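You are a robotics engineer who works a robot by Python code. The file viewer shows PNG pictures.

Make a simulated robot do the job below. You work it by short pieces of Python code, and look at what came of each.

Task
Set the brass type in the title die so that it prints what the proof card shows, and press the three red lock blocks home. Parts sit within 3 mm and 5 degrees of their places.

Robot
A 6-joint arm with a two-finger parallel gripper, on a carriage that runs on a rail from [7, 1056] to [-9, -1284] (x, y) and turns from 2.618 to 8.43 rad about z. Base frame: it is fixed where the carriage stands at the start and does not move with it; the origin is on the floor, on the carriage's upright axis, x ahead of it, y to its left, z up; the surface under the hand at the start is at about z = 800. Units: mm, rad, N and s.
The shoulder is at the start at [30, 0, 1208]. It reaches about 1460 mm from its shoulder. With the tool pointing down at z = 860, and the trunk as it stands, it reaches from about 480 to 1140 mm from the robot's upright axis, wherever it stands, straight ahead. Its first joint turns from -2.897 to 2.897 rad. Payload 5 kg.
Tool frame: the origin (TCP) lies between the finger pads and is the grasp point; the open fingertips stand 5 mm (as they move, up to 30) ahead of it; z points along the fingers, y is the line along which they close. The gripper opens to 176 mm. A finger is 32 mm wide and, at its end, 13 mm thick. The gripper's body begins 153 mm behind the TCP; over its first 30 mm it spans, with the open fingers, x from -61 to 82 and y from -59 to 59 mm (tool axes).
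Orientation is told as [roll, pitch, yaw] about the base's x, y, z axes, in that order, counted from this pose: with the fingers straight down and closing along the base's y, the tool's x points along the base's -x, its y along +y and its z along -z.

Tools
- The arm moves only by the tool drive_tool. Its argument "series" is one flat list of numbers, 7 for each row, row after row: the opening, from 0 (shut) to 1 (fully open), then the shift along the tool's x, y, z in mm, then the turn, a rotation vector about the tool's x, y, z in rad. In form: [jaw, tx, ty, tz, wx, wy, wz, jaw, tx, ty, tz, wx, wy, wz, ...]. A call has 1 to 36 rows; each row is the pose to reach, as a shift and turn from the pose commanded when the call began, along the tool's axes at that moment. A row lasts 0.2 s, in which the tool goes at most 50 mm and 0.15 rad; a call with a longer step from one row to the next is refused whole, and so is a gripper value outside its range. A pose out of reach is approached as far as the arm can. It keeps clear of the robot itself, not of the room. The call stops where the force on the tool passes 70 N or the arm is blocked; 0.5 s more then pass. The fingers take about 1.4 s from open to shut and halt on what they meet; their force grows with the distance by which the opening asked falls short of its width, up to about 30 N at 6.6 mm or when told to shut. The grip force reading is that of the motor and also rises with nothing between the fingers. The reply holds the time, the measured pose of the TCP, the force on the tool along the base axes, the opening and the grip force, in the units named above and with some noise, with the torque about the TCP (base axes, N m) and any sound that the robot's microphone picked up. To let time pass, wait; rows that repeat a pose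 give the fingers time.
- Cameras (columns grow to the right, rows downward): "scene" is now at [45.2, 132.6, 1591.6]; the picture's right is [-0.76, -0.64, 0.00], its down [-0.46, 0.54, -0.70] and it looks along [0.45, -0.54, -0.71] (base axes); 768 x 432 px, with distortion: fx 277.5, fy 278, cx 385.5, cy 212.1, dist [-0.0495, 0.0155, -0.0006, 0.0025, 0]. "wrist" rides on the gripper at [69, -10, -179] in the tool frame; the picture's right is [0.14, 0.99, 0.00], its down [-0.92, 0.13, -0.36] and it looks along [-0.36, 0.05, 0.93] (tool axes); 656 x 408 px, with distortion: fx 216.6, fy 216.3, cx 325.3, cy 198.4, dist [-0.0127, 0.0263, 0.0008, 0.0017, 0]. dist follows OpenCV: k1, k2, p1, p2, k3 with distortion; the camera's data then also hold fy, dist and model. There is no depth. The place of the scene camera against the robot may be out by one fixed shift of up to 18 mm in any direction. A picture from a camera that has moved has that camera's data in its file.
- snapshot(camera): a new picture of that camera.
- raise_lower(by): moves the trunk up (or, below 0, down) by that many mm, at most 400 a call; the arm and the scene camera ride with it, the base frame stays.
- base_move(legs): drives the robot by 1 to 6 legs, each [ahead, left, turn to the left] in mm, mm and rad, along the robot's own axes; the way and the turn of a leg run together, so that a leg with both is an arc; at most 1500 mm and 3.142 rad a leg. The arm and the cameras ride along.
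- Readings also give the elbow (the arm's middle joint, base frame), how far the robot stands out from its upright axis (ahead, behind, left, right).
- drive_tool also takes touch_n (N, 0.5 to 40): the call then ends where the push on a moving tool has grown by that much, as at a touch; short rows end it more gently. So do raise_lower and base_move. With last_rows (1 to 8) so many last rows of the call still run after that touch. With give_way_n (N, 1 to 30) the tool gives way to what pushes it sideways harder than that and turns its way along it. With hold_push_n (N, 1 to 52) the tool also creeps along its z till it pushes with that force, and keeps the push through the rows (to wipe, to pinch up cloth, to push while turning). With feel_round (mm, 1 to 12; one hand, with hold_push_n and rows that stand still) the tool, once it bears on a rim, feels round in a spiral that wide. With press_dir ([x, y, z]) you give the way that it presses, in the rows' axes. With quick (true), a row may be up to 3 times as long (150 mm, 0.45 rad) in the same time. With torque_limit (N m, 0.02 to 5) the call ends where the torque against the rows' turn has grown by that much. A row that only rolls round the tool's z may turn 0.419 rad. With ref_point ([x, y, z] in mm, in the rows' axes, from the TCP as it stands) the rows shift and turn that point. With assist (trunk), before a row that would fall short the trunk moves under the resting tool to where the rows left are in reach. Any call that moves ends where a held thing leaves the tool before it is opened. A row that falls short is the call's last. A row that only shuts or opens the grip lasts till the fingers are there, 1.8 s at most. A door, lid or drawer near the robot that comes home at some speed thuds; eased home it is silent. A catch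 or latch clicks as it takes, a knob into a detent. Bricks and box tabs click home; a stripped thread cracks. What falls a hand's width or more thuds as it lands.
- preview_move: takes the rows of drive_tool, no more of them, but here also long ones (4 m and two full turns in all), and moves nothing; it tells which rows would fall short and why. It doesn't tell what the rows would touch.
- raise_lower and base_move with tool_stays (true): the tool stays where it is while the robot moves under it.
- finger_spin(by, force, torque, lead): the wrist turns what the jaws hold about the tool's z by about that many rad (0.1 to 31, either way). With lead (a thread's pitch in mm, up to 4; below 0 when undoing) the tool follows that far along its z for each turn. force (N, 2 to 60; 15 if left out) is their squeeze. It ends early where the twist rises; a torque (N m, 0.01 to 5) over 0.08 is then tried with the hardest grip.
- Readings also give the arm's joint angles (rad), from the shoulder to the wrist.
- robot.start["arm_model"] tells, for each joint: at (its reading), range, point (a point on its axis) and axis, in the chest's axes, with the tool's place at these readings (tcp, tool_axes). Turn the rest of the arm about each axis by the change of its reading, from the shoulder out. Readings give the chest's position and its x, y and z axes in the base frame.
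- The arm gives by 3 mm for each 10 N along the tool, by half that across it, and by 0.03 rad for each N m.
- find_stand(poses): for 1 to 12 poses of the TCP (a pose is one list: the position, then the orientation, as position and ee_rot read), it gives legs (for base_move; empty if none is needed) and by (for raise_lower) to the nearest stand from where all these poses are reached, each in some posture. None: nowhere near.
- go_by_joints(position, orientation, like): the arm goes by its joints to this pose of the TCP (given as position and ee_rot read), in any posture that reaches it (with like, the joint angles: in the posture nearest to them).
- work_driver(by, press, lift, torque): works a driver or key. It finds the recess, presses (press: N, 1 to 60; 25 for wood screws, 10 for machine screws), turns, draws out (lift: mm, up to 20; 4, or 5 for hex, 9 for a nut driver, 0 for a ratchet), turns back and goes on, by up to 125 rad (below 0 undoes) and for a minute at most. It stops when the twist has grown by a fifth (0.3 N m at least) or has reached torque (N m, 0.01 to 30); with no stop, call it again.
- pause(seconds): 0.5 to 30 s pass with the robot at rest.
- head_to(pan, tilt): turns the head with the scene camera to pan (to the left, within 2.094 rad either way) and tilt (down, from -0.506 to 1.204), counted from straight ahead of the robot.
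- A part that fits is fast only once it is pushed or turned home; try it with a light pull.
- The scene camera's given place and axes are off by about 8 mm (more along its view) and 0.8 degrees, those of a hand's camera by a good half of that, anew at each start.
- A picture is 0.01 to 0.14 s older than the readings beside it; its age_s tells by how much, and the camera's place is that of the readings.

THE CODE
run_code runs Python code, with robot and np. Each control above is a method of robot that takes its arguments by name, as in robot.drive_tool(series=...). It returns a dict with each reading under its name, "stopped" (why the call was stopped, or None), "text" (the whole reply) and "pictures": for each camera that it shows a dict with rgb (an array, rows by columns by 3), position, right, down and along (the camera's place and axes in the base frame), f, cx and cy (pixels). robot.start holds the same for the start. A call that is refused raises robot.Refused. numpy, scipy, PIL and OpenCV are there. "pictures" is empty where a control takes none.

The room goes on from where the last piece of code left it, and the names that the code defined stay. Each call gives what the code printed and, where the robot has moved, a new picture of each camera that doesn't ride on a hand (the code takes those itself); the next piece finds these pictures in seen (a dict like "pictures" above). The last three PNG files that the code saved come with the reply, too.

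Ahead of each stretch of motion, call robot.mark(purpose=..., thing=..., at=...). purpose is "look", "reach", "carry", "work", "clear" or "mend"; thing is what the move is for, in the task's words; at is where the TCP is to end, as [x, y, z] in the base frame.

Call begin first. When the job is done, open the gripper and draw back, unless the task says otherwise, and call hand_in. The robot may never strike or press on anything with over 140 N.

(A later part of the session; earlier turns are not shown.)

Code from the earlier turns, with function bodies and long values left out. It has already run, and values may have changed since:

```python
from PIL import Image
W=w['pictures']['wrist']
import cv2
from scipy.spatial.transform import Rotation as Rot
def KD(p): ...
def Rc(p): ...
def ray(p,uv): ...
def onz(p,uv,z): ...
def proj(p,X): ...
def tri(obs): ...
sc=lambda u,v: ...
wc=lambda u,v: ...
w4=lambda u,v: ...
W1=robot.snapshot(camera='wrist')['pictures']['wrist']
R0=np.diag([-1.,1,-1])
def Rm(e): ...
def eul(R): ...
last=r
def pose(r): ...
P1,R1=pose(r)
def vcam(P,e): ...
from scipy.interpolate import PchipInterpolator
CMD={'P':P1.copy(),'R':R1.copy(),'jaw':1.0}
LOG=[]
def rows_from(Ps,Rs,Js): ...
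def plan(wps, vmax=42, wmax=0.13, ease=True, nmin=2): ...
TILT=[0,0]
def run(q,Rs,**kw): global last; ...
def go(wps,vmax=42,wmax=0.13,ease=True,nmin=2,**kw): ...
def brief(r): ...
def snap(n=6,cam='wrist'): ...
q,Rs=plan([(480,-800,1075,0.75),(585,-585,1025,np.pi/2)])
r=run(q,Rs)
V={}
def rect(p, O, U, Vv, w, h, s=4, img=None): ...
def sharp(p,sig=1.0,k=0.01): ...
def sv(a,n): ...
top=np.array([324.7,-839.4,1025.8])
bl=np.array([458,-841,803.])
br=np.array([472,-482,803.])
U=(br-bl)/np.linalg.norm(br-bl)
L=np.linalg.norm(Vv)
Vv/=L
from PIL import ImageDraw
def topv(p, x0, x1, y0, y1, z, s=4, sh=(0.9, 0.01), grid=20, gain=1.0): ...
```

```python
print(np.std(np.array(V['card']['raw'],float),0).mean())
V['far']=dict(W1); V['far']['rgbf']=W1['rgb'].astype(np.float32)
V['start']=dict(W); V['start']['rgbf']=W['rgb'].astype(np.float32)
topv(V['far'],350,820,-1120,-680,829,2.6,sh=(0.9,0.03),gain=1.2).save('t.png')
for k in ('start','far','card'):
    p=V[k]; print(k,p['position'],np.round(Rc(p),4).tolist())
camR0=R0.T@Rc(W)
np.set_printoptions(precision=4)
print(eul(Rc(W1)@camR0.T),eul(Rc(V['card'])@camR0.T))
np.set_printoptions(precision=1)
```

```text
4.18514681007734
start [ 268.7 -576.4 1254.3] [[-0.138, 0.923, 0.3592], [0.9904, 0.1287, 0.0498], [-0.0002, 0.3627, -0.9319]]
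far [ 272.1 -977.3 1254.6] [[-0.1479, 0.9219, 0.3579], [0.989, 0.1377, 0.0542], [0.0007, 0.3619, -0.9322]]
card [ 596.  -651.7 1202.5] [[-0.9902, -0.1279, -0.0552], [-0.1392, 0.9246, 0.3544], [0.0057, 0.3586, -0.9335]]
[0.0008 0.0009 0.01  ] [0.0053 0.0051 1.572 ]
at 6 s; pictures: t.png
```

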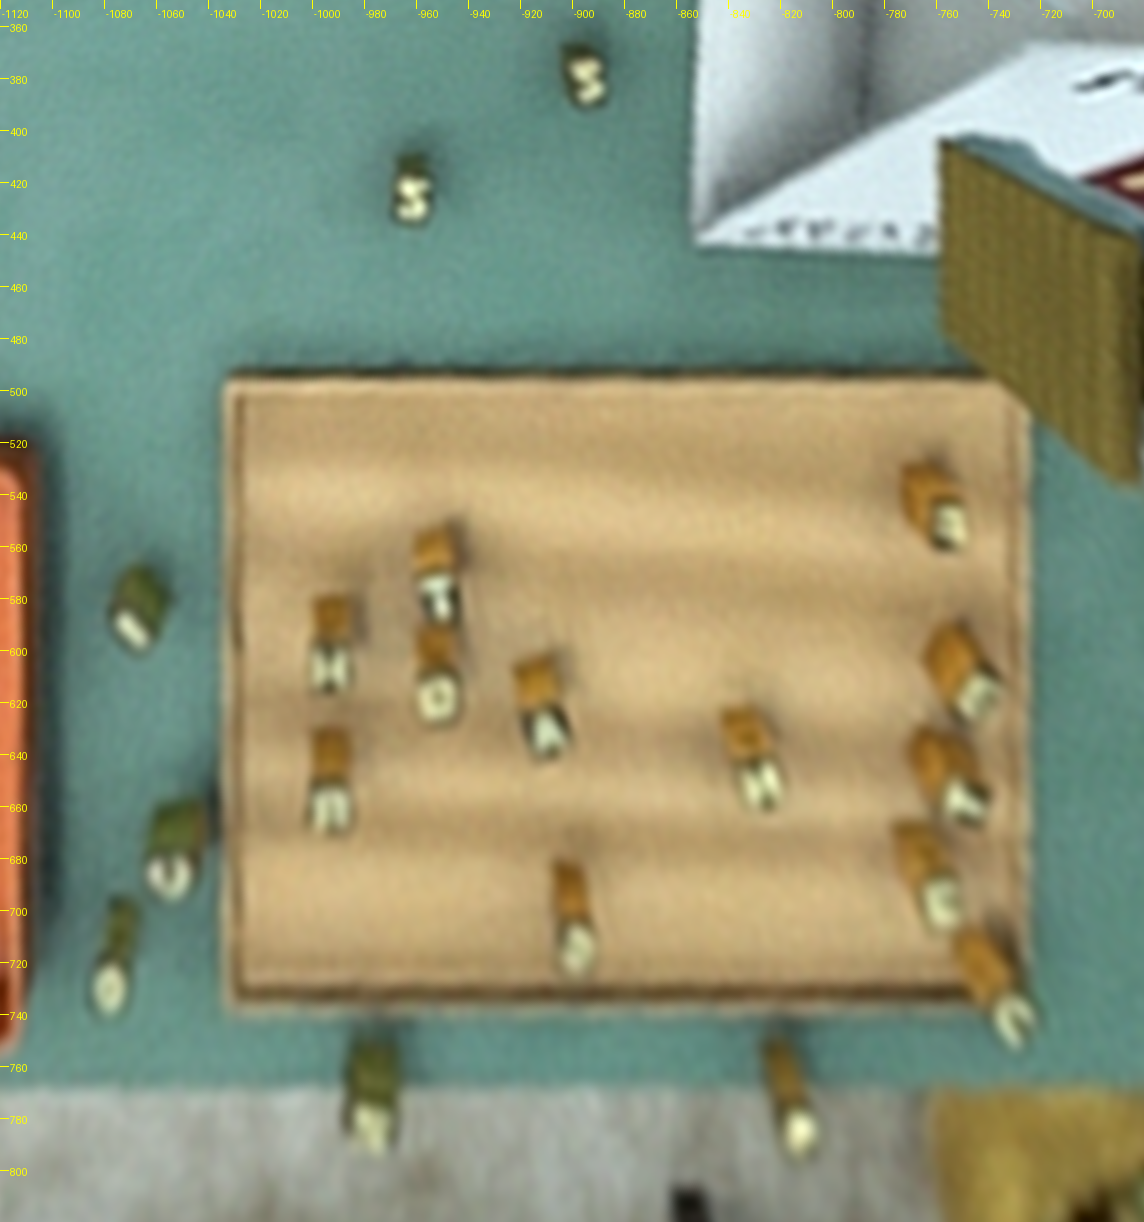

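```python
robot.mark(purpose="reach",thing="brass type C (over the tray)",at=[650,-770,885])
r=go([(650,-770,885,np.pi/2)]); brief(r)
V['t1']=snap(12); V['t1']['r']=r
print(V['t1']['position'])
Image.fromarray(V['t1']['rgb']).resize((1312,816),Image.LANCZOS).save('w.png')
topv(V['t1'],460,820,-930,-520,830,3.6,gain=1.2).save('t.png')
```

```text
{'t': 8.1, 'position': [648.0, -770.7, 884.5], 'ee_rot': [0.004, -0.006, 1.571], 'contact_force': [1.0, -0.3, 0.3], 'grip_width': 175.5, 'grip_force': 0.1, 'stopped': None} [0.545, 0.794, 0.0, 1.939, 0.01, 0.415, -2.117]
[ 657.4 -840.4 1062.8]
at 8 s; pictures: scene, w.png, t.png
```

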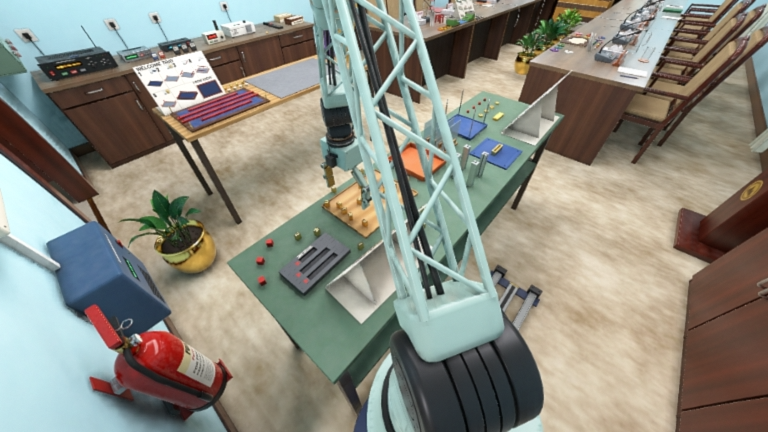

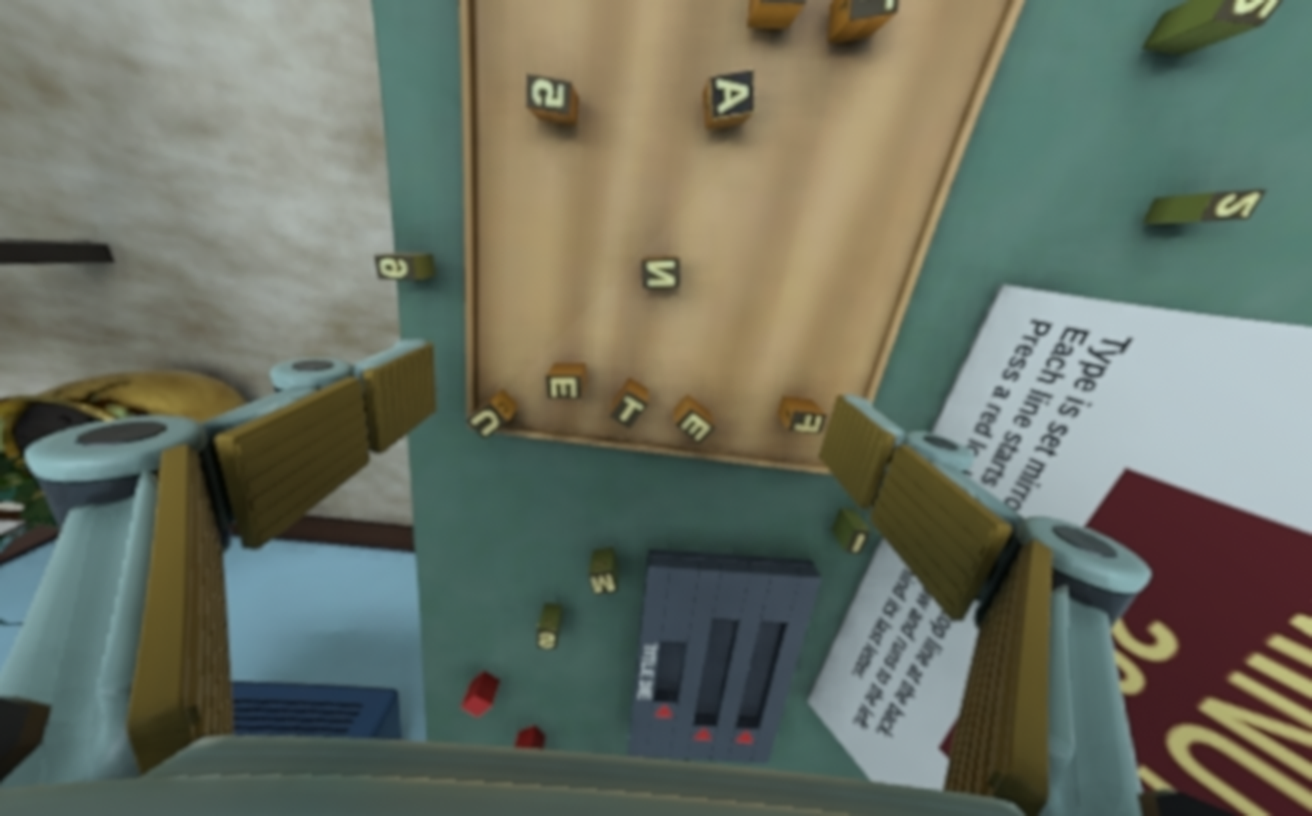

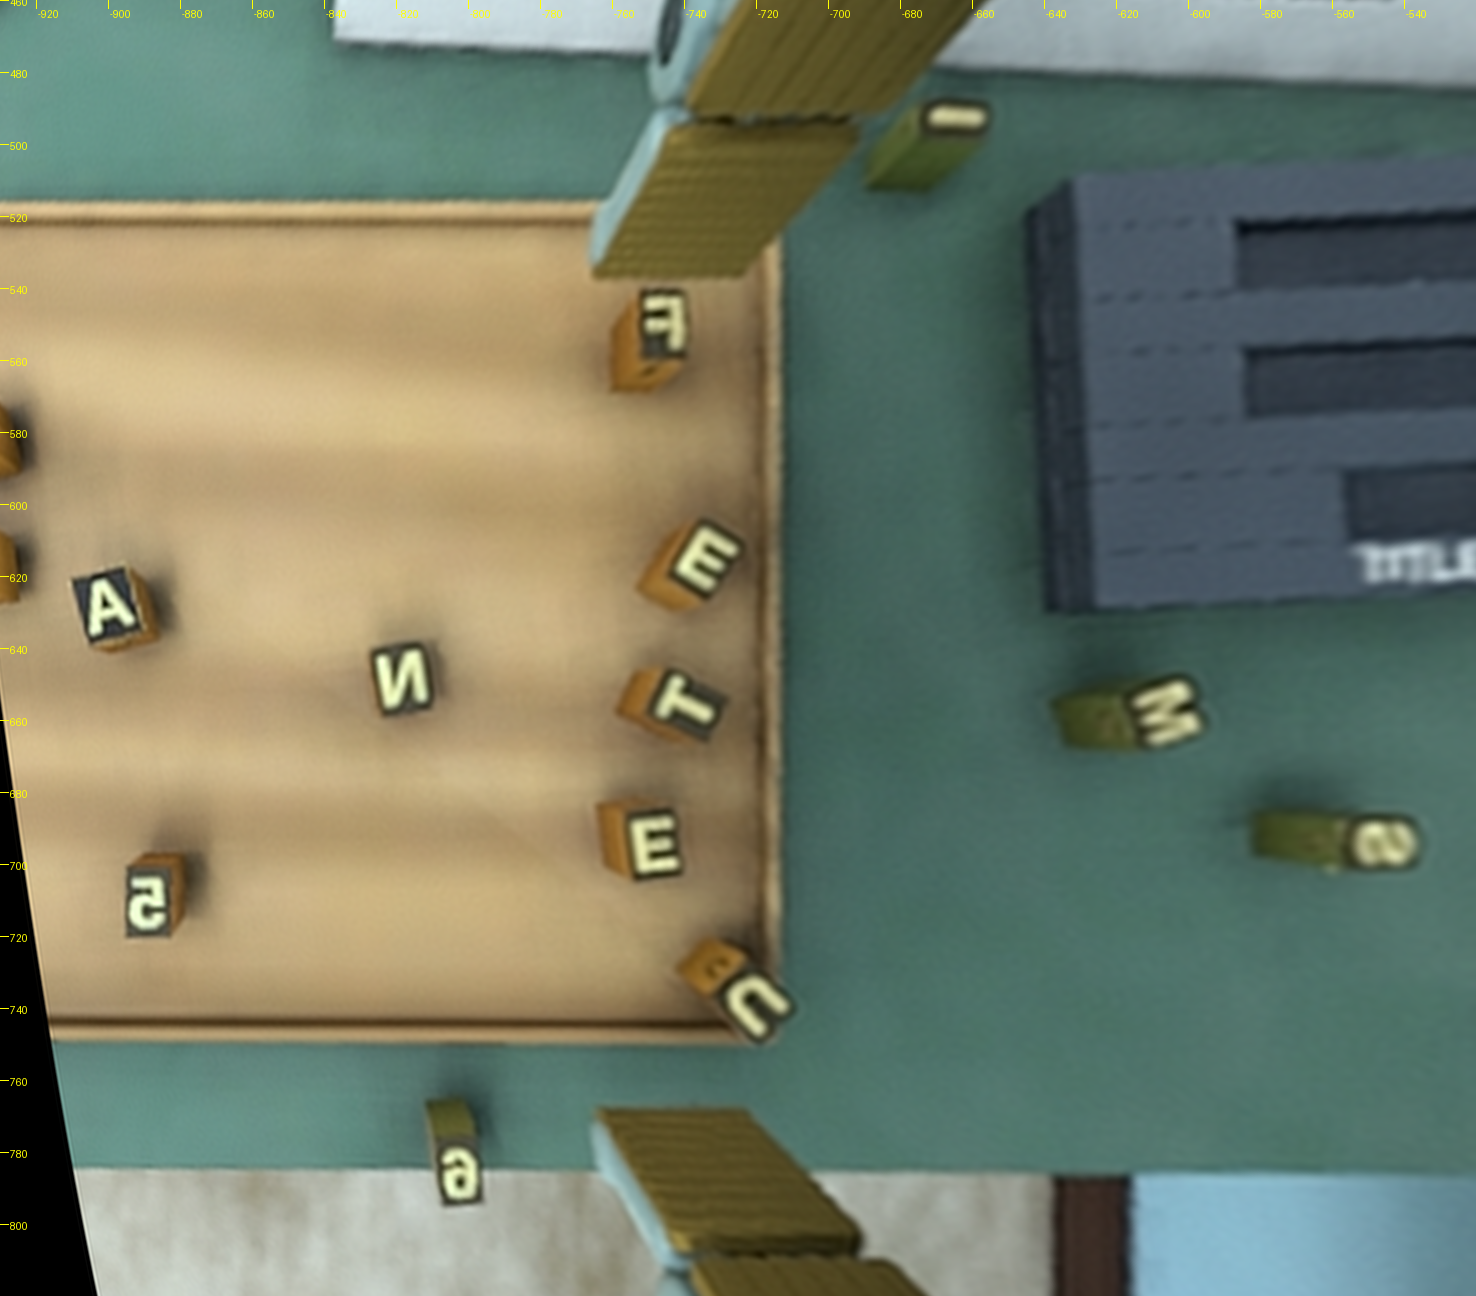

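```python
robot.mark(purpose="reach",thing="brass type C",at=[660,-955,885])
r=go([(660,-955,885,np.pi/2)]); brief(r)
V['t2']=snap(12); V['t2']['r']=r
print(V['t2']['position'])
Image.fromarray(V['t2']['rgb']).resize((1312,816),Image.LANCZOS).save('w.png')
topv(V['t2'],350,820,-1110,-760,830,3.4,gain=1.2).save('t.png')
```

```text
{'t': 9.8, 'position': [658.1, -956.0, 885.9], 'ee_rot': [0.003, -0.006, 1.571], 'contact_force': [0.8, -0.1, -0.5], 'grip_width': 176.0, 'grip_force': 0.0, 'stopped': None} [0.73, 0.895, 0.0, 1.641, 0.003, 0.611, -2.293]
[  668.2 -1025.8  1064.6]
at 10 s; pictures: scene, w.png, t.png
```

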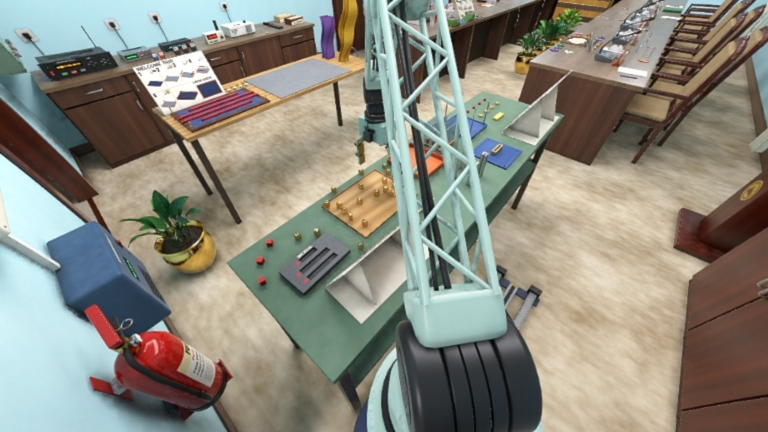

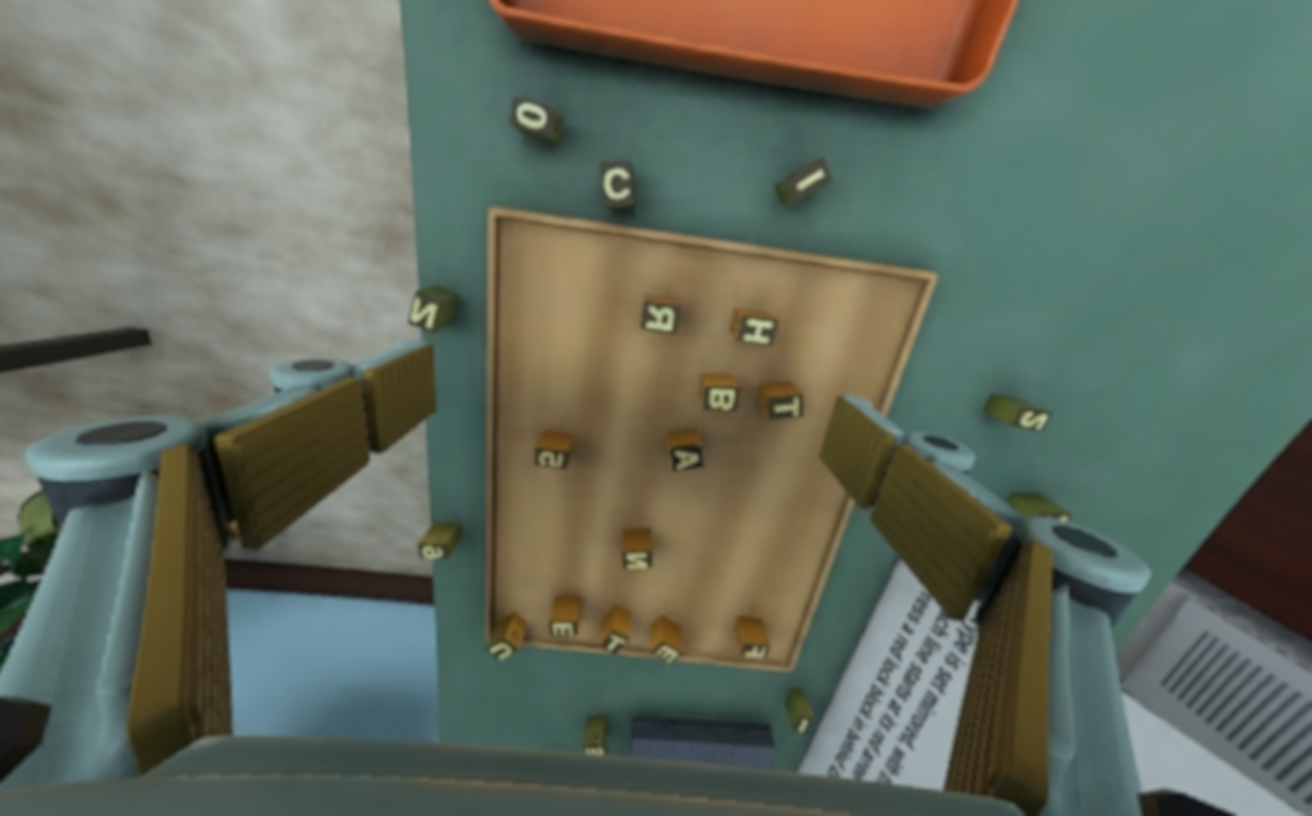

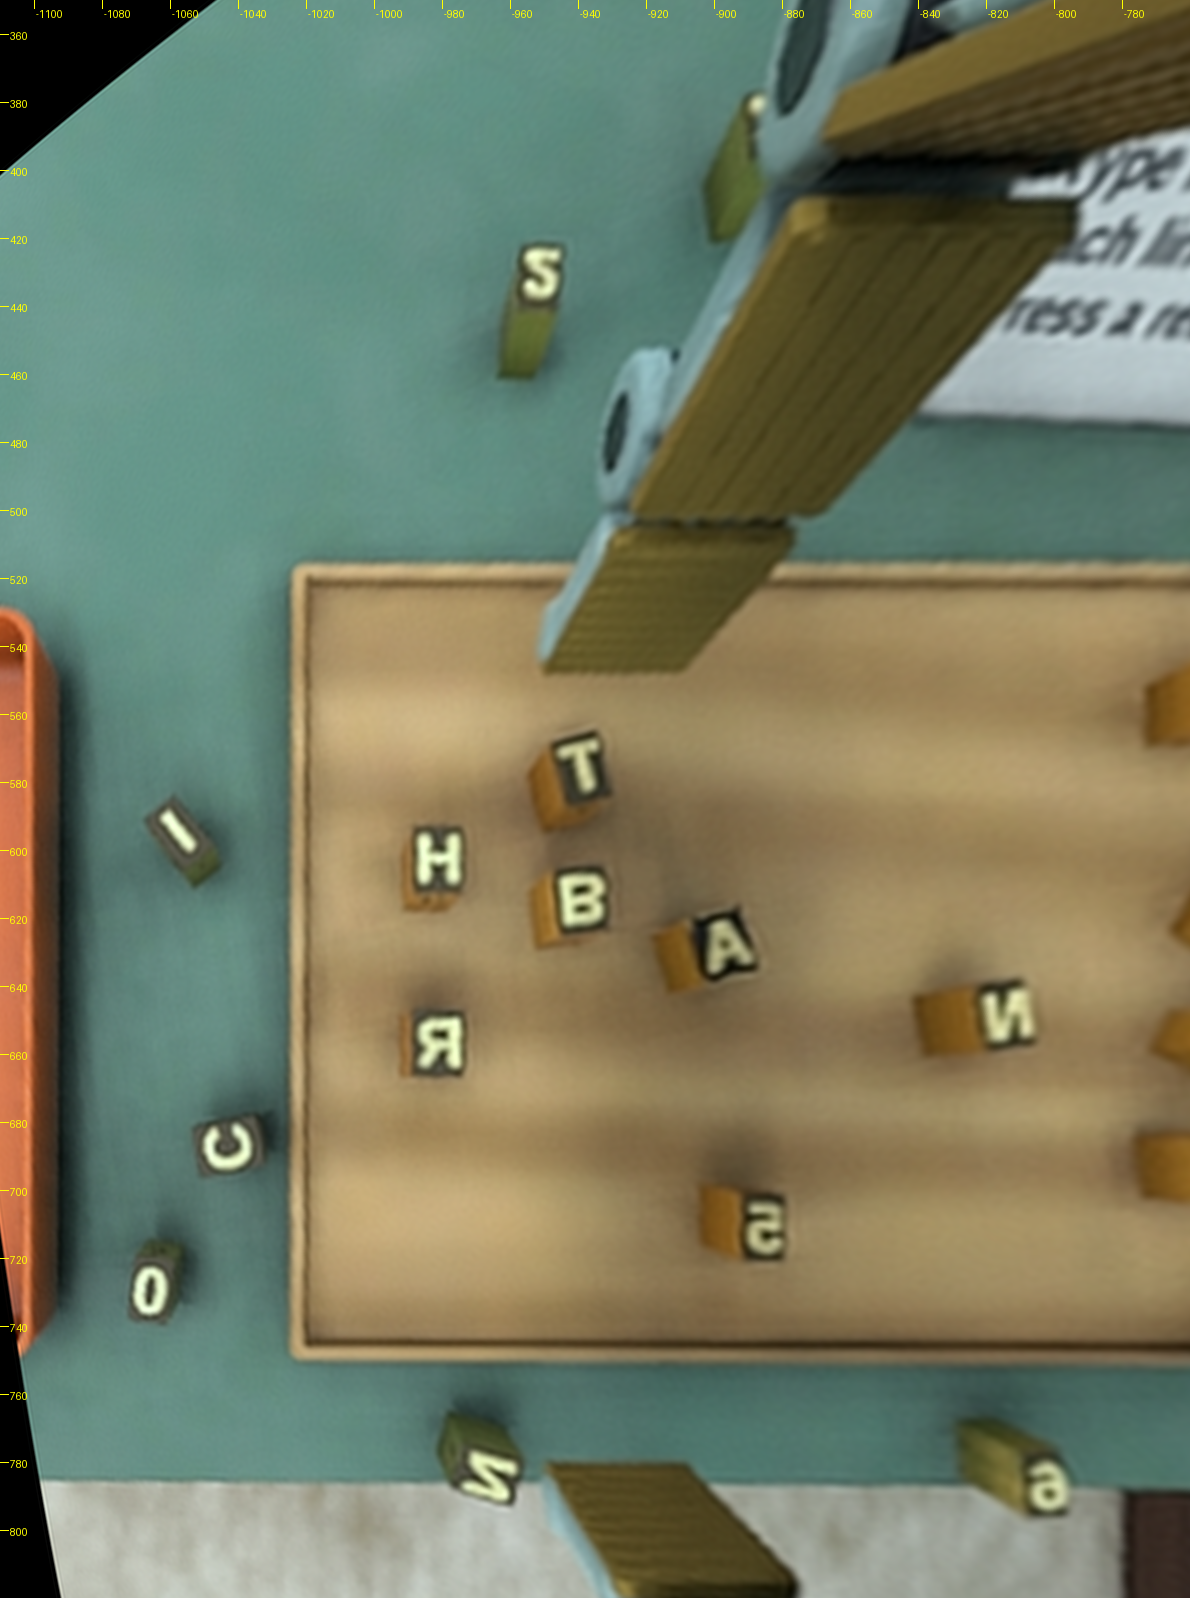

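```python
from PIL import ImageFont
for fn in ['LiberationSans-Bold.ttf','Arial Bold.ttf','arialbd.ttf','DejaVuSans-Bold.ttf','Arimo-Bold.ttf','FreeSansBold.ttf']:
    try: ImageFont.truetype(fn,20); print('have',fn)
    except Exception as e: print('no',fn)
PC={'2a':(430,-951),'2b':(380,-888),'Ia':(594,-1058),'C':(686,-1043),'0':(730,-1066),'Na':(784,-966),'6':(787,-802),
'Ta':(575,-939),'H':(602,-981),'B':(615,-939),'R':(657,-981),'A':(628,-897),'5':(710,-886),'Nb':(648,-817),
'F':(550,-746),'Ea':(614,-733),'Tb':(655,-738),'Eb':(695,-748),'U':(740,-720),'Ib':(492,-664),'M':(657,-605),'S':(694,-546)}
def sheet(items,half=22,s=6,cols=6,z=830,gain=1.25,sh=(0.9,0.005)):
    ims=[]
    for n,v,(x,y) in items:
        im=topv(V[v],x-half,x+half,y-half,y+half,z,s,grid=0,gain=gain,sh=sh); ImageDraw.Draw(im).text((3,3),n+' '+v,fill='cyan'); ims.append(np.array(im))
    while len(ims)%cols: ims.append(ims[0]*0)
    return np.vstack([np.hstack(ims[i:i+cols]) for i in range(0,len(ims),cols)])
best={'2a':'t2','2b':'t1','Ia':'t2','C':'t2','0':'t2','Na':'t2','6':'t1','Ta':'t2','H':'t2','B':'t2','R':'t2','A':'t1','5':'t1','Nb':'t1','F':'t1','Ea':'t1','Tb':'t1','Eb':'t1','U':'t1','Ib':'t1','M':'t1','S':'t1'}
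sv(sheet([(n,best[n],PC[n]) for n in PC]+[('M','card',PC['M']),('S','card',PC['S'])]),'a.png')
```

```text
no LiberationSans-Bold.ttf
no Arial Bold.ttf
no arialbd.ttf
no DejaVuSans-Bold.ttf
no Arimo-Bold.ttf
no FreeSansBold.ttf
at 10 s; pictures: a.png
```

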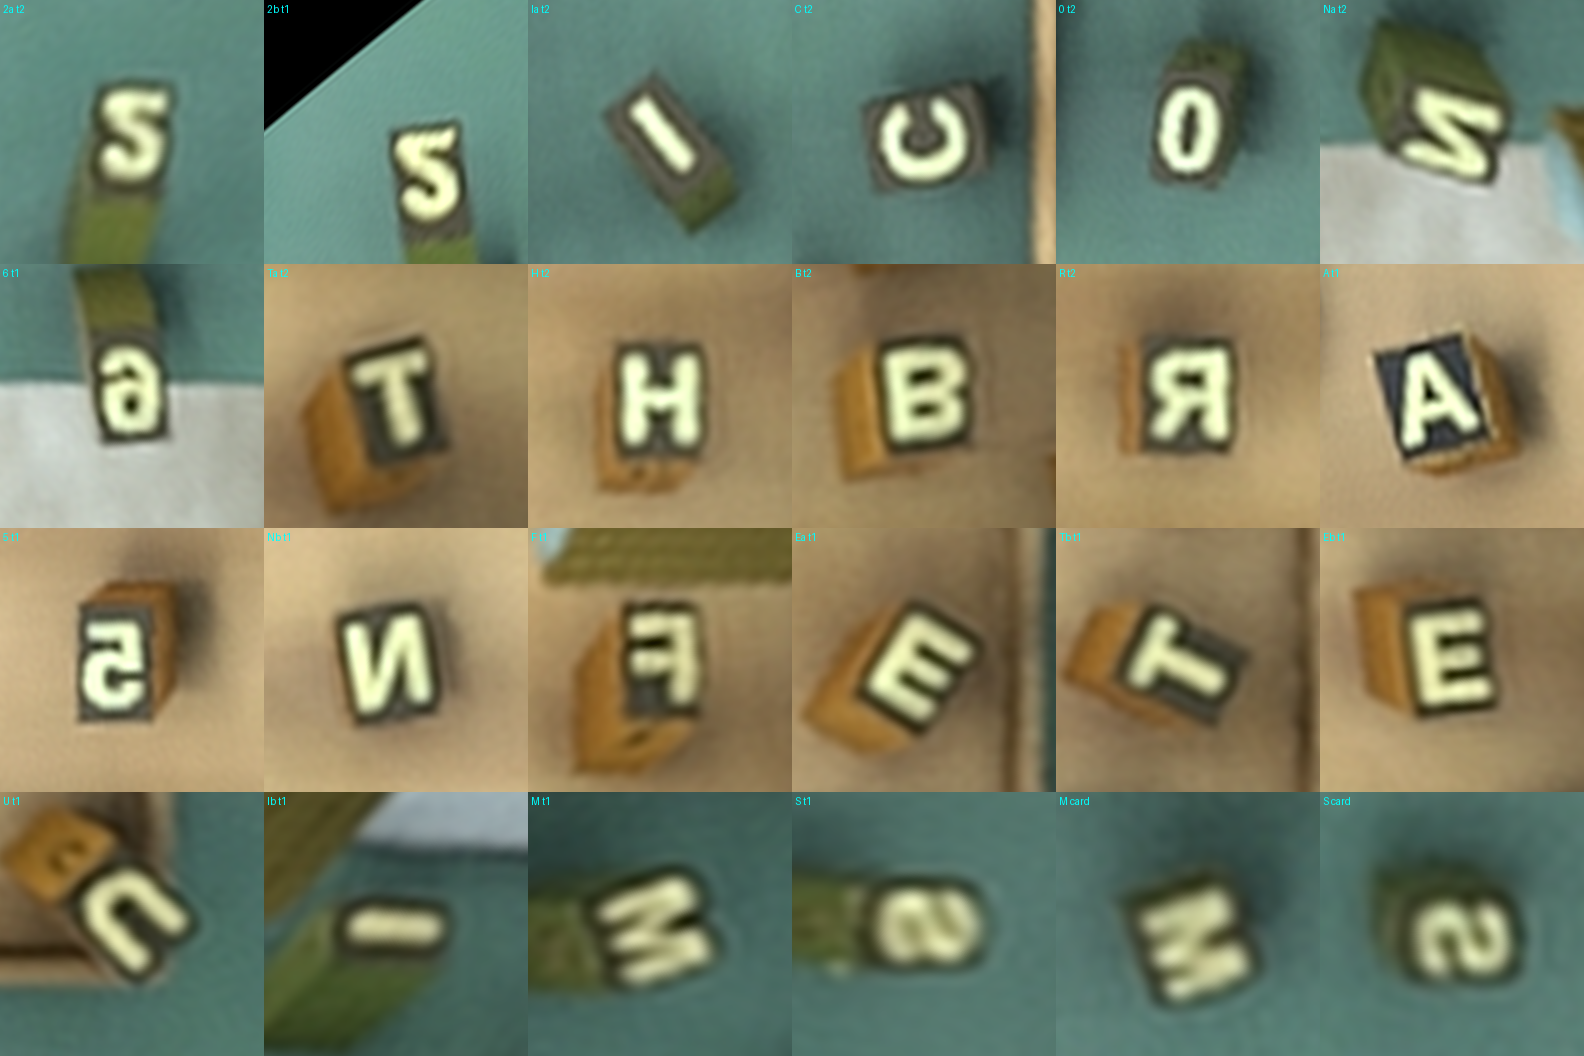

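```python
def crop(p,u0,v0,u1,v1,s=8,sh=(0.9,0.005),gain=1.3,marks=None,step=10,lines=None):
    key=('sh',sh)
    if sh and key not in p: p[key]=sharp(p,*sh)
    a=p[key] if sh else p['rgbf']
    uu,vv=np.meshgrid(u0+np.arange((u1-u0)*s)/s,v0+np.arange((v1-v0)*s)/s)
    b=cv2.remap(a.astype(np.float32),uu.astype(np.float32),vv.astype(np.float32),cv2.INTER_LANCZOS4)
    im=Image.fromarray(np.clip(b*gain,0,255).astype(np.uint8)); d=ImageDraw.Draw(im)
    for u in range(int(np.ceil(u0/step)*step),u1,step): d.line([((u-u0)*s,0),((u-u0)*s,6)],fill='yellow'); d.text(((u-u0)*s+2,6),str(u),fill='yellow')
    for v in range(int(np.ceil(v0/step)*step),v1,step): d.line([(0,(v-v0)*s),(6,(v-v0)*s)],fill='yellow'); d.text((8,(v-v0)*s-4),str(v),fill='yellow')
    if marks is not None:
        for u,v in marks:
            a,b=(u-u0)*s,(v-v0)*s; d.line([(a-4,b),(a+4,b)],fill='red'); d.line([(a,b-4),(a,b+4)],fill='red')
    if lines is not None:
        for L in lines: d.line([((u-u0)*s,(v-v0)*s) for u,v in L],fill='cyan')
    return im
def toolproj(X,T=np.array([69,-10,-179.]),R=None):
    R=camR0 if R is None else R
    d=dict(W1); d.update(position=T,right=R[:,0],down=R[:,1],along=R[:,2]); return proj(d,X)
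m=toolproj([[a,b,z] for a in(-16,16) for b in(-88,88) for z in(5,-30)]); print(m)
a=crop(V['t1'],100,160,230,290,6,marks=m); b=crop(V['t2'],395,185,525,315,6,marks=m)
sv(np.hstack([np.array(a),np.array(b)]),'a.png')
```

```text
[[228.4 200.3]
 [209.4 217.2]
 [414.8 223.9]
 [431.6 244.4]
 [227.6 166.3]
 [206.9 177.2]
 [424.9 192.7]
 [444.9 208.4]]
at 10 s; pictures: a.png
```

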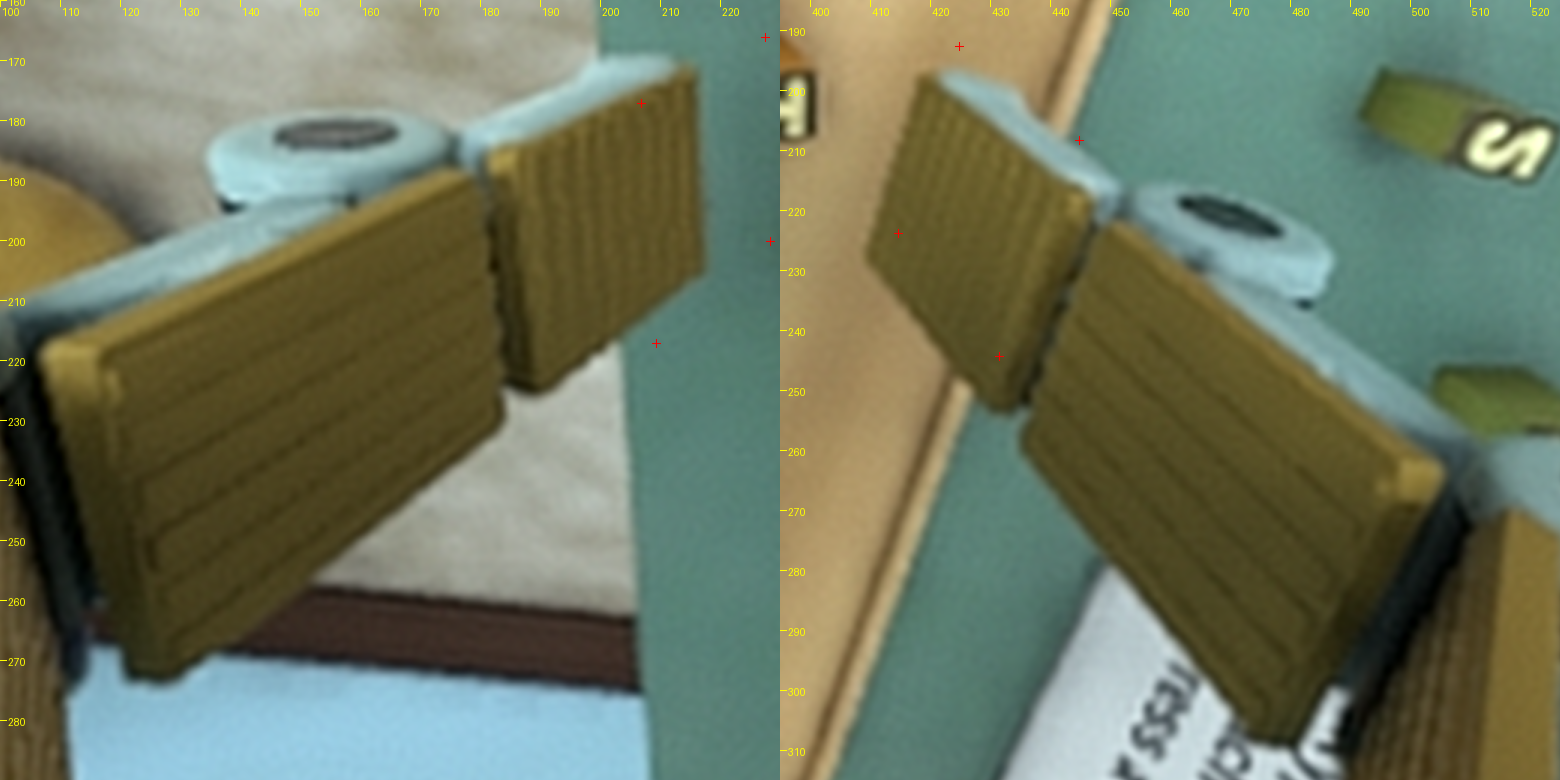

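```python
from scipy.optimize import least_squares
from scipy import ndimage as ndi
TH={'2a':175,'2b':188,'Ia':36,'C':-78,'0':172,'Na':-105,'6':5,'Ta':14,'H':0,'B':185,'R':0,'A':16,'5':0,'Nb':8,'F':0,'Ea':147,'Tb':62,'Eb':186,'U':-140,'Ib':90,'M':-70,'S':90}
WD={'2a':12,'2b':12,'Ia':10,'C':16,'0':12,'Na':16,'6':12,'Ta':14,'H':16,'B':16,'R':16,'A':16,'5':12,'Nb':16,'F':14,'Ea':14,'Tb':14,'Eb':14,'U':16,'Ib':10,'M':18,'S':14}
# face centres read off the sheet (pixel in cell, 6 px/mm, cell 264)
cell={'2a':(130,139),'2b':(165,184),'Ia':(134,135),'C':(131,137),'0':(134,131),'Na':(128,130),'6':(131,116),'Ta':(132,138),'H':(132,135),'B':(133,130),'R':(134,131),'A':(116,134),'5':(116,135),'Nb':(125,135),'F':(133,130),'Ea':(129,138),'Tb':(126,136),'Eb':(129,129),'U':(133,129),'Ib':(128,136),'M':(127,139),'S':(134,134)}
def axes(th):
    t=np.radians(th); dn=np.array([np.cos(t),np.sin(t),0]); rt=np.array([-np.sin(t),np.cos(t),0]); return rt,dn
def patch(p,X,th,half=16,s=4,img=None):
    rt,dn=axes(th); return rect(p,np.array(X)-half*rt-half*dn,rt,dn,2*half,2*half,s,img)
X0={n:np.array([PC[n][0]-22+cell[n][1]/6,PC[n][1]-22+cell[n][0]/6,830.]) for n in PC}
def match(p,X,th,T,w,half=16,s=4,rng=10,blur=0):
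    A=patch(p,X,th,half+rng,s)
    hw=int(round((w/2+0.3)*s)); hb=int(round(10*s)); c=half*s
    t=T[c-hb:c+hb,c-hw:c+hw]
    if blur>0: t=ndi.gaussian_filter(T,(blur*s,blur*s,0))[c-hb:c+hb,c-hw:c+hw]
    f=lambda a:np.ascontiguousarray((a[...,1]+a[...,2])/2,dtype=np.float32)
    M=cv2.matchTemplate(f(A),f(t),cv2.TM_CCOEFF_NORMED)
    c2=(half+rng)*s; jj,ii=np.meshgrid(np.arange(M.shape[1])+hw-c2,np.arange(M.shape[0])+hb-c2)
    M2=np.where(np.hypot(ii,jj)<rng*s,M,-1); i,j=np.unravel_index(M2.argmax(),M.shape)
    sub=lambda a,b,c_:0.5*(a-c_)/(a-2*b+c_) if (a-2*b+c_)<0 else 0
    di=sub(M[i-1,j],M[i,j],M[i+1,j]); dj=sub(M[i,j-1],M[i,j],M[i,j+1])
    rt,dn=axes(th); Y=np.array(X)+rt*(jj[i,j]+dj)/s+dn*(ii[i,j]+di)/s
    return Y,M[i,j]
TP={n:patch(V[best[n]],X0[n],TH[n]) for n in PC}
OBS={}
vis={'t1':['2b','6','A','5','Nb','F','Ea','Tb','Eb','U','Ib','M','S'],
     't2':['2a','Ia','C','0','Na','6','Ta','H','B','R','A','5','Nb','F','Ea','Tb','Eb','U'],
     'card':['F','Ea','Tb','Eb','U','Ib','M','S'],
     'far':['2a','2b','Ia','C','0','Na','6','Ta','H','B','R','A','5','Nb','F','Ea','Tb','Eb','U','M','S'],
     'start':['2a','Na','6','A','5','Nb','F','Ea','Tb','Eb','U','Ib','M','S']}
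for v in vis:
    out=[]
    for n in vis[v]:
        off=np.array([0,-11,0]) if v in('far','start') else 0
        bl={'card':1.0,'far':1.9,'start':1.9}.get(v,0)
        Y,c=match(V[v],X0[n]+off,TH[n],TP[n],WD[n],blur=bl)
        OBS[v,n]=(proj(V[v],Y)[0],c); out.append('%s %.1f %.1f (%.2f)'%(n,*(Y-X0[n])[:2],c))
    print(v,'; '.join(out))
```

```text
t1 2b 0.0 0.0 (1.00); 6 -0.0 0.0 (1.00); A 0.0 0.0 (1.00); 5 -0.0 0.0 (1.00); Nb 0.0 0.0 (1.00); F 0.0 -0.0 (1.00); Ea 0.0 0.0 (1.00); Tb 0.0 -0.0 (1.00); Eb -0.0 -0.0 (1.00); U -0.0 -0.0 (1.00); Ib 0.0 0.0 (1.00); M -0.0 -0.0 (1.00); S -0.0 -0.0 (1.00)
t2 2a 0.0 -0.0 (1.00); Ia 0.0 0.0 (1.00); C -0.0 0.0 (1.00); 0 -0.0 0.0 (1.00); Na -0.0 -0.0 (1.00); 6 1.2 0.9 (0.90); Ta 0.0 -0.0 (1.00); H 0.0 -0.0 (1.00); B -0.0 -0.0 (1.00); R -0.0 -0.0 (1.00); A -0.4 3.9 (0.89); 5 0.4 4.3 (0.87); Nb 0.1 5.2 (0.86); F -0.7 5.9 (0.92); Ea -0.5 6.5 (0.92); Tb -0.1 6.1 (0.95); Eb 0.3 5.9 (0.92); U 0.8 6.5 (0.94)
card F 4.4 -0.9 (0.88); Ea 3.5 -1.1 (0.96); Tb 3.3 -1.0 (0.96); Eb 2.6 -1.1 (0.95); U 2.0 -1.7 (0.93); Ib 2.6 2.8 (0.94); M 2.5 1.3 (0.96); S 2.4 0.8 (0.95)
far 2a -3.2 -10.6 (0.85); 2b -5.4 -10.7 (0.84); Ia -1.3 -10.9 (0.81); C -1.2 -11.2 (0.93); 0 0.5 -11.1 (0.96); Na -1.5 -11.3 (0.94); 6 -3.0 -10.2 (0.94); Ta 4.2 -12.6 (0.96); H 4.6 -12.3 (0.91); B 4.5 -13.2 (0.96); R 4.4 -12.5 (0.91); A 3.4 -8.9 (0.80); 5 3.4 -7.5 (0.85); Nb 3.7 -8.4 (0.77); F 3.5 -8.7 (0.80); Ea 2.8 -9.9 (0.83); Tb 2.8 -10.2 (0.90); Eb 2.7 -9.2 (0.94); U 2.9 -10.1 (0.86); M -3.9 -10.5 (0.96); S -2.3 -10.9 (0.95)
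start 2a -1.7 -10.8 (0.78); Na 2.4 -12.4 (0.66); 6 0.8 -12.6 (0.89); A 5.5 -15.4 (0.82); 5 5.6 -15.8 (0.95); Nb 6.3 -15.8 (0.80); F 5.8 -15.2 (0.56); Ea 4.8 -16.7 (0.89); Tb 5.3 -15.0 (0.90); Eb 4.9 -17.5 (0.70); U 6.1 -16.8 (0.85); Ib -1.6 -10.0 (0.84); M -0.2 -10.7 (0.92); S 0.4 -11.4 (0.90)
at 10 s; pictures: none, as the robot has not moved
```

```python
TN=np.array([69,-10,-179.])
def toolpose(p):
    R=Rc(p)@camR0.T; u,_,vt=np.linalg.svd(R); R=u@vt
    return np.array(p['position'])-R@TN,R
K_,D_=KD(W1)
def pr(Cp,CR,X):
    Xc=(np.atleast_2d(X)-Cp)@CR; x=Xc[:,0]/Xc[:,2]; y=Xc[:,1]/Xc[:,2]
    k1,k2,p1,p2,k3=D_; r2=x*x+y*y; f=1+k1*r2+k2*r2*r2
    return np.c_[K_[0,0]*(x*f+2*p1*x*y+p2*(r2+2*x*x))+K_[0,2],K_[1,1]*(y*f+p1*(r2+2*y*y)+2*p2*x*y)+K_[1,2]]
u,_,vt=np.linalg.svd(camR0); camR0=u@vt
rv=lambda w:Rot.from_rotvec(w).as_matrix()
views=['start','far','card','t1','t2']; names=list(PC); ontray={'Ta','H','B','R','A','5','Nb','F','Ea','Tb','Eb','U'}
TPs={v:toolpose(V[v]) for v in views}
fobs=np.array([[216.2,171.0],[217.8,205.5],[417.8,197.0],[409.0,227.5]])
def unpack(x):
    he=x[:6]; zt,zr,ftz,fhw=x[6:10]; vp=x[10:10+6*len(views)].reshape(-1,6); xy=x[10+6*len(views):].reshape(-1,2)
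    return he,zt,zr,ftz,fhw,vp,xy
def res(x):
    he,zt,zr,ftz,fhw,vp,xy=unpack(x); T=TN+he[:3]; R=rv(he[3:]*1e-3)@camR0; out=[he[:3]/5,he[3:]/8,[(ftz-5)/1.5,(fhw-16)/1]]
    out.append(((pr(T,R,[[fhw,-88.1,ftz],[-fhw,-88.1,ftz],[fhw,88.1,ftz],[-fhw,88.1,ftz]])-fobs)/0.5).ravel())
    X=np.c_[xy,[zr if n in ontray else zt for n in names]]
    for i,v in enumerate(views):
        P,Rt=TPs[v]; P=P+vp[i,:3]; Rt=rv(vp[i,3:]*1e-3)@Rt
        out+= [vp[i,:3]/(0.7 if v!='start' else 2.5),vp[i,3:]/(2 if v!='start' else 4)]
        idx=[names.index(n) for n in vis[v]]; uv=np.array([OBS[v,n][0] for n in vis[v]])
        sg=np.array([0.2 if OBS[v,n][1]>0.84 else 0.5 for n in vis[v]])*(1.5 if v in('far','start') else 1)
        out.append(((pr(P+Rt@T,Rt@R,X[idx])-uv)/sg[:,None]).ravel())
    return np.concatenate(out)
x0=np.r_[np.zeros(6),828,832,5,16,np.zeros(6*len(views)),np.array([X0[n][:2] for n in names]).ravel()]
sol=least_squares(res,x0,loss='soft_l1')
he,zt,zr,ftz,fhw,vp,xy=unpack(sol.x)
sd=np.sqrt(np.diag(np.linalg.inv(sol.jac.T@sol.jac)))
np.set_printoptions(precision=2)
print('he',he,sd[:6]); print('z',zt,zr,sd[6:8],'tip',ftz,fhw); print(vp); print('rms',np.sqrt(np.mean(sol.fun**2)), sol.fun[8:16]*.5)
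HT=TN+he[:3]; HR=rv(he[3:]*1e-3)@camR0
def setcam(p,P,Rt):
    C=Rt@HR; p.setdefault('given',{k:np.array(p[k]) for k in('position','right','down','along')})
    p.update(position=P+Rt@HT,right=C[:,0],down=C[:,1],along=C[:,2],P=P,R=Rt)
for i,v in enumerate(views):
    P,Rt=TPs[v]; setcam(V[v],P+vp[i,:3],rv(vp[i,3:]*1e-3)@Rt); print(v,TPs[v][0],eul(TPs[v][1])*1e3,'->',V[v]['P'],eul(V[v]['R'])*1e3)
XP={n:np.r_[xy[i],zr if n in ontray else zt] for i,n in enumerate(names)}
for n in names: print(n,XP[n])
```

```text
he [ 2.46  7.01  4.24 -3.38  5.88  4.39] [0.45 0.49 1.6  1.57 1.56 1.97]
z 824.5294598821741 830.2071133483838 [1.78 1.77] tip 4.7114204267853514 15.730689432301055
[[ 0.02  0.46  0.23 -1.3  -0.08  1.07]
 [-0.1   0.3  -0.28  0.47 -0.38 -0.54]
 [-0.43 -0.34  0.83 -1.12  0.01  0.18]
 [ 0.89 -0.03  0.2   0.25  0.05 -0.46]
 [-0.09  0.02 -0.66  0.17 -0.4   0.99]]
rms 0.46406910078582253 [ 0.06  0.22  0.01 -0.38  0.2  -0.11 -0.55  0.49]
start [ 337.7 -566.4 1075.3] [-0.  0. -0.] -> [ 337.72 -565.94 1075.53] [-1.3  -0.08  1.07]
far [ 340.84 -966.46 1075.55] [ 0.81  0.89 10.05] -> [ 340.74 -966.16 1075.26] [1.28 0.51 9.5 ]
card [ 584.97 -583.63 1023.21] [   5.28    5.11 1572.04] -> [ 584.54 -583.97 1024.04] [   5.29    6.23 1572.22]
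t1 [ 646.53 -770.18  884.33] [   4.76   -6.87 1571.12] -> [ 647.42 -770.21  884.52] [   4.8    -7.12 1570.66]
t2 [ 657.81 -955.87  885.98] [   2.4    -5.17 1570.26] -> [ 657.72 -955.85  885.32] [   2.     -5.33 1571.26]
2a [ 422.78 -954.02  824.53]
2b [ 378.48 -885.5   824.53]
Ia [  586.27 -1061.33   824.53]
C [  678.98 -1047.06   824.53]
0 [  722.05 -1069.75   824.53]
Na [ 775.96 -970.88  824.53]
6 [ 777.92 -806.48  824.53]
Ta [ 570.59 -944.43  830.21]
H [ 596.32 -985.54  830.21]
B [ 608.42 -944.47  830.21]
R [ 649.45 -985.43  830.21]
A [ 621.55 -902.39  830.21]
5 [ 702.39 -891.83  830.21]
Nb [ 641.88 -822.32  830.21]
F [ 545.28 -750.98  830.21]
Ea [ 609.3  -739.23  830.21]
Tb [ 649.23 -744.82  830.21]
Eb [ 687.16 -754.44  830.21]
U [ 731.27 -726.7   830.21]
Ib [ 485.81 -666.84  824.53]
M [ 652.31 -609.6   824.53]
S [ 688.76 -550.1   824.53]
at 10 s; pictures: none, as the robot has not moved
```

```python
def redc(p,Xg,z,half=14):
    a=rect(p,[Xg[0]-half,Xg[1]-half,z],[0,1,0],[1,0,0],2*half,2*half,4); m=np.clip(a[...,0]-a[...,1]-10,0,None)
    i,j=ndi.center_of_mass(m); return proj(p,[Xg[0]-half+(i+.5)/4,Xg[1]-half+(j+.5)/4,z])[0]
for g in [(521,-450),(557,-449),(594,-473)]:
    print(tri([(V[v],redc(V[v],g,818)) for v in('card','t1','start')]))
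a=np.array(topv(V['card'],485,640,-640,-400,818,6,gain=1.8)); b=np.array(topv(V['t1'],485,640,-640,-400,818,6,gain=1.8))
sv(a,'a.png'); sv(b,'b.png')
sv(np.array(topv(V['card'],610,780,-500,-330,822,6,gain=1.5)),'c.png')
```

```text
(array([ 516.52, -451.07,  819.25]), [array([0.1, 0.3]), array([-0.1, -0.2]), array([-0.1,  0. ])])
(array([ 552.57, -449.76,  819.22]), [array([0.1, 0.3]), array([-0.1, -0.2]), array([-0.1,  0. ])])
(array([ 589.67, -474.38,  819.45]), [array([0.1, 0.3]), array([-0.1, -0.2]), array([-0.2, -0. ])])
at 10 s; pictures: a.png, b.png, c.png
```

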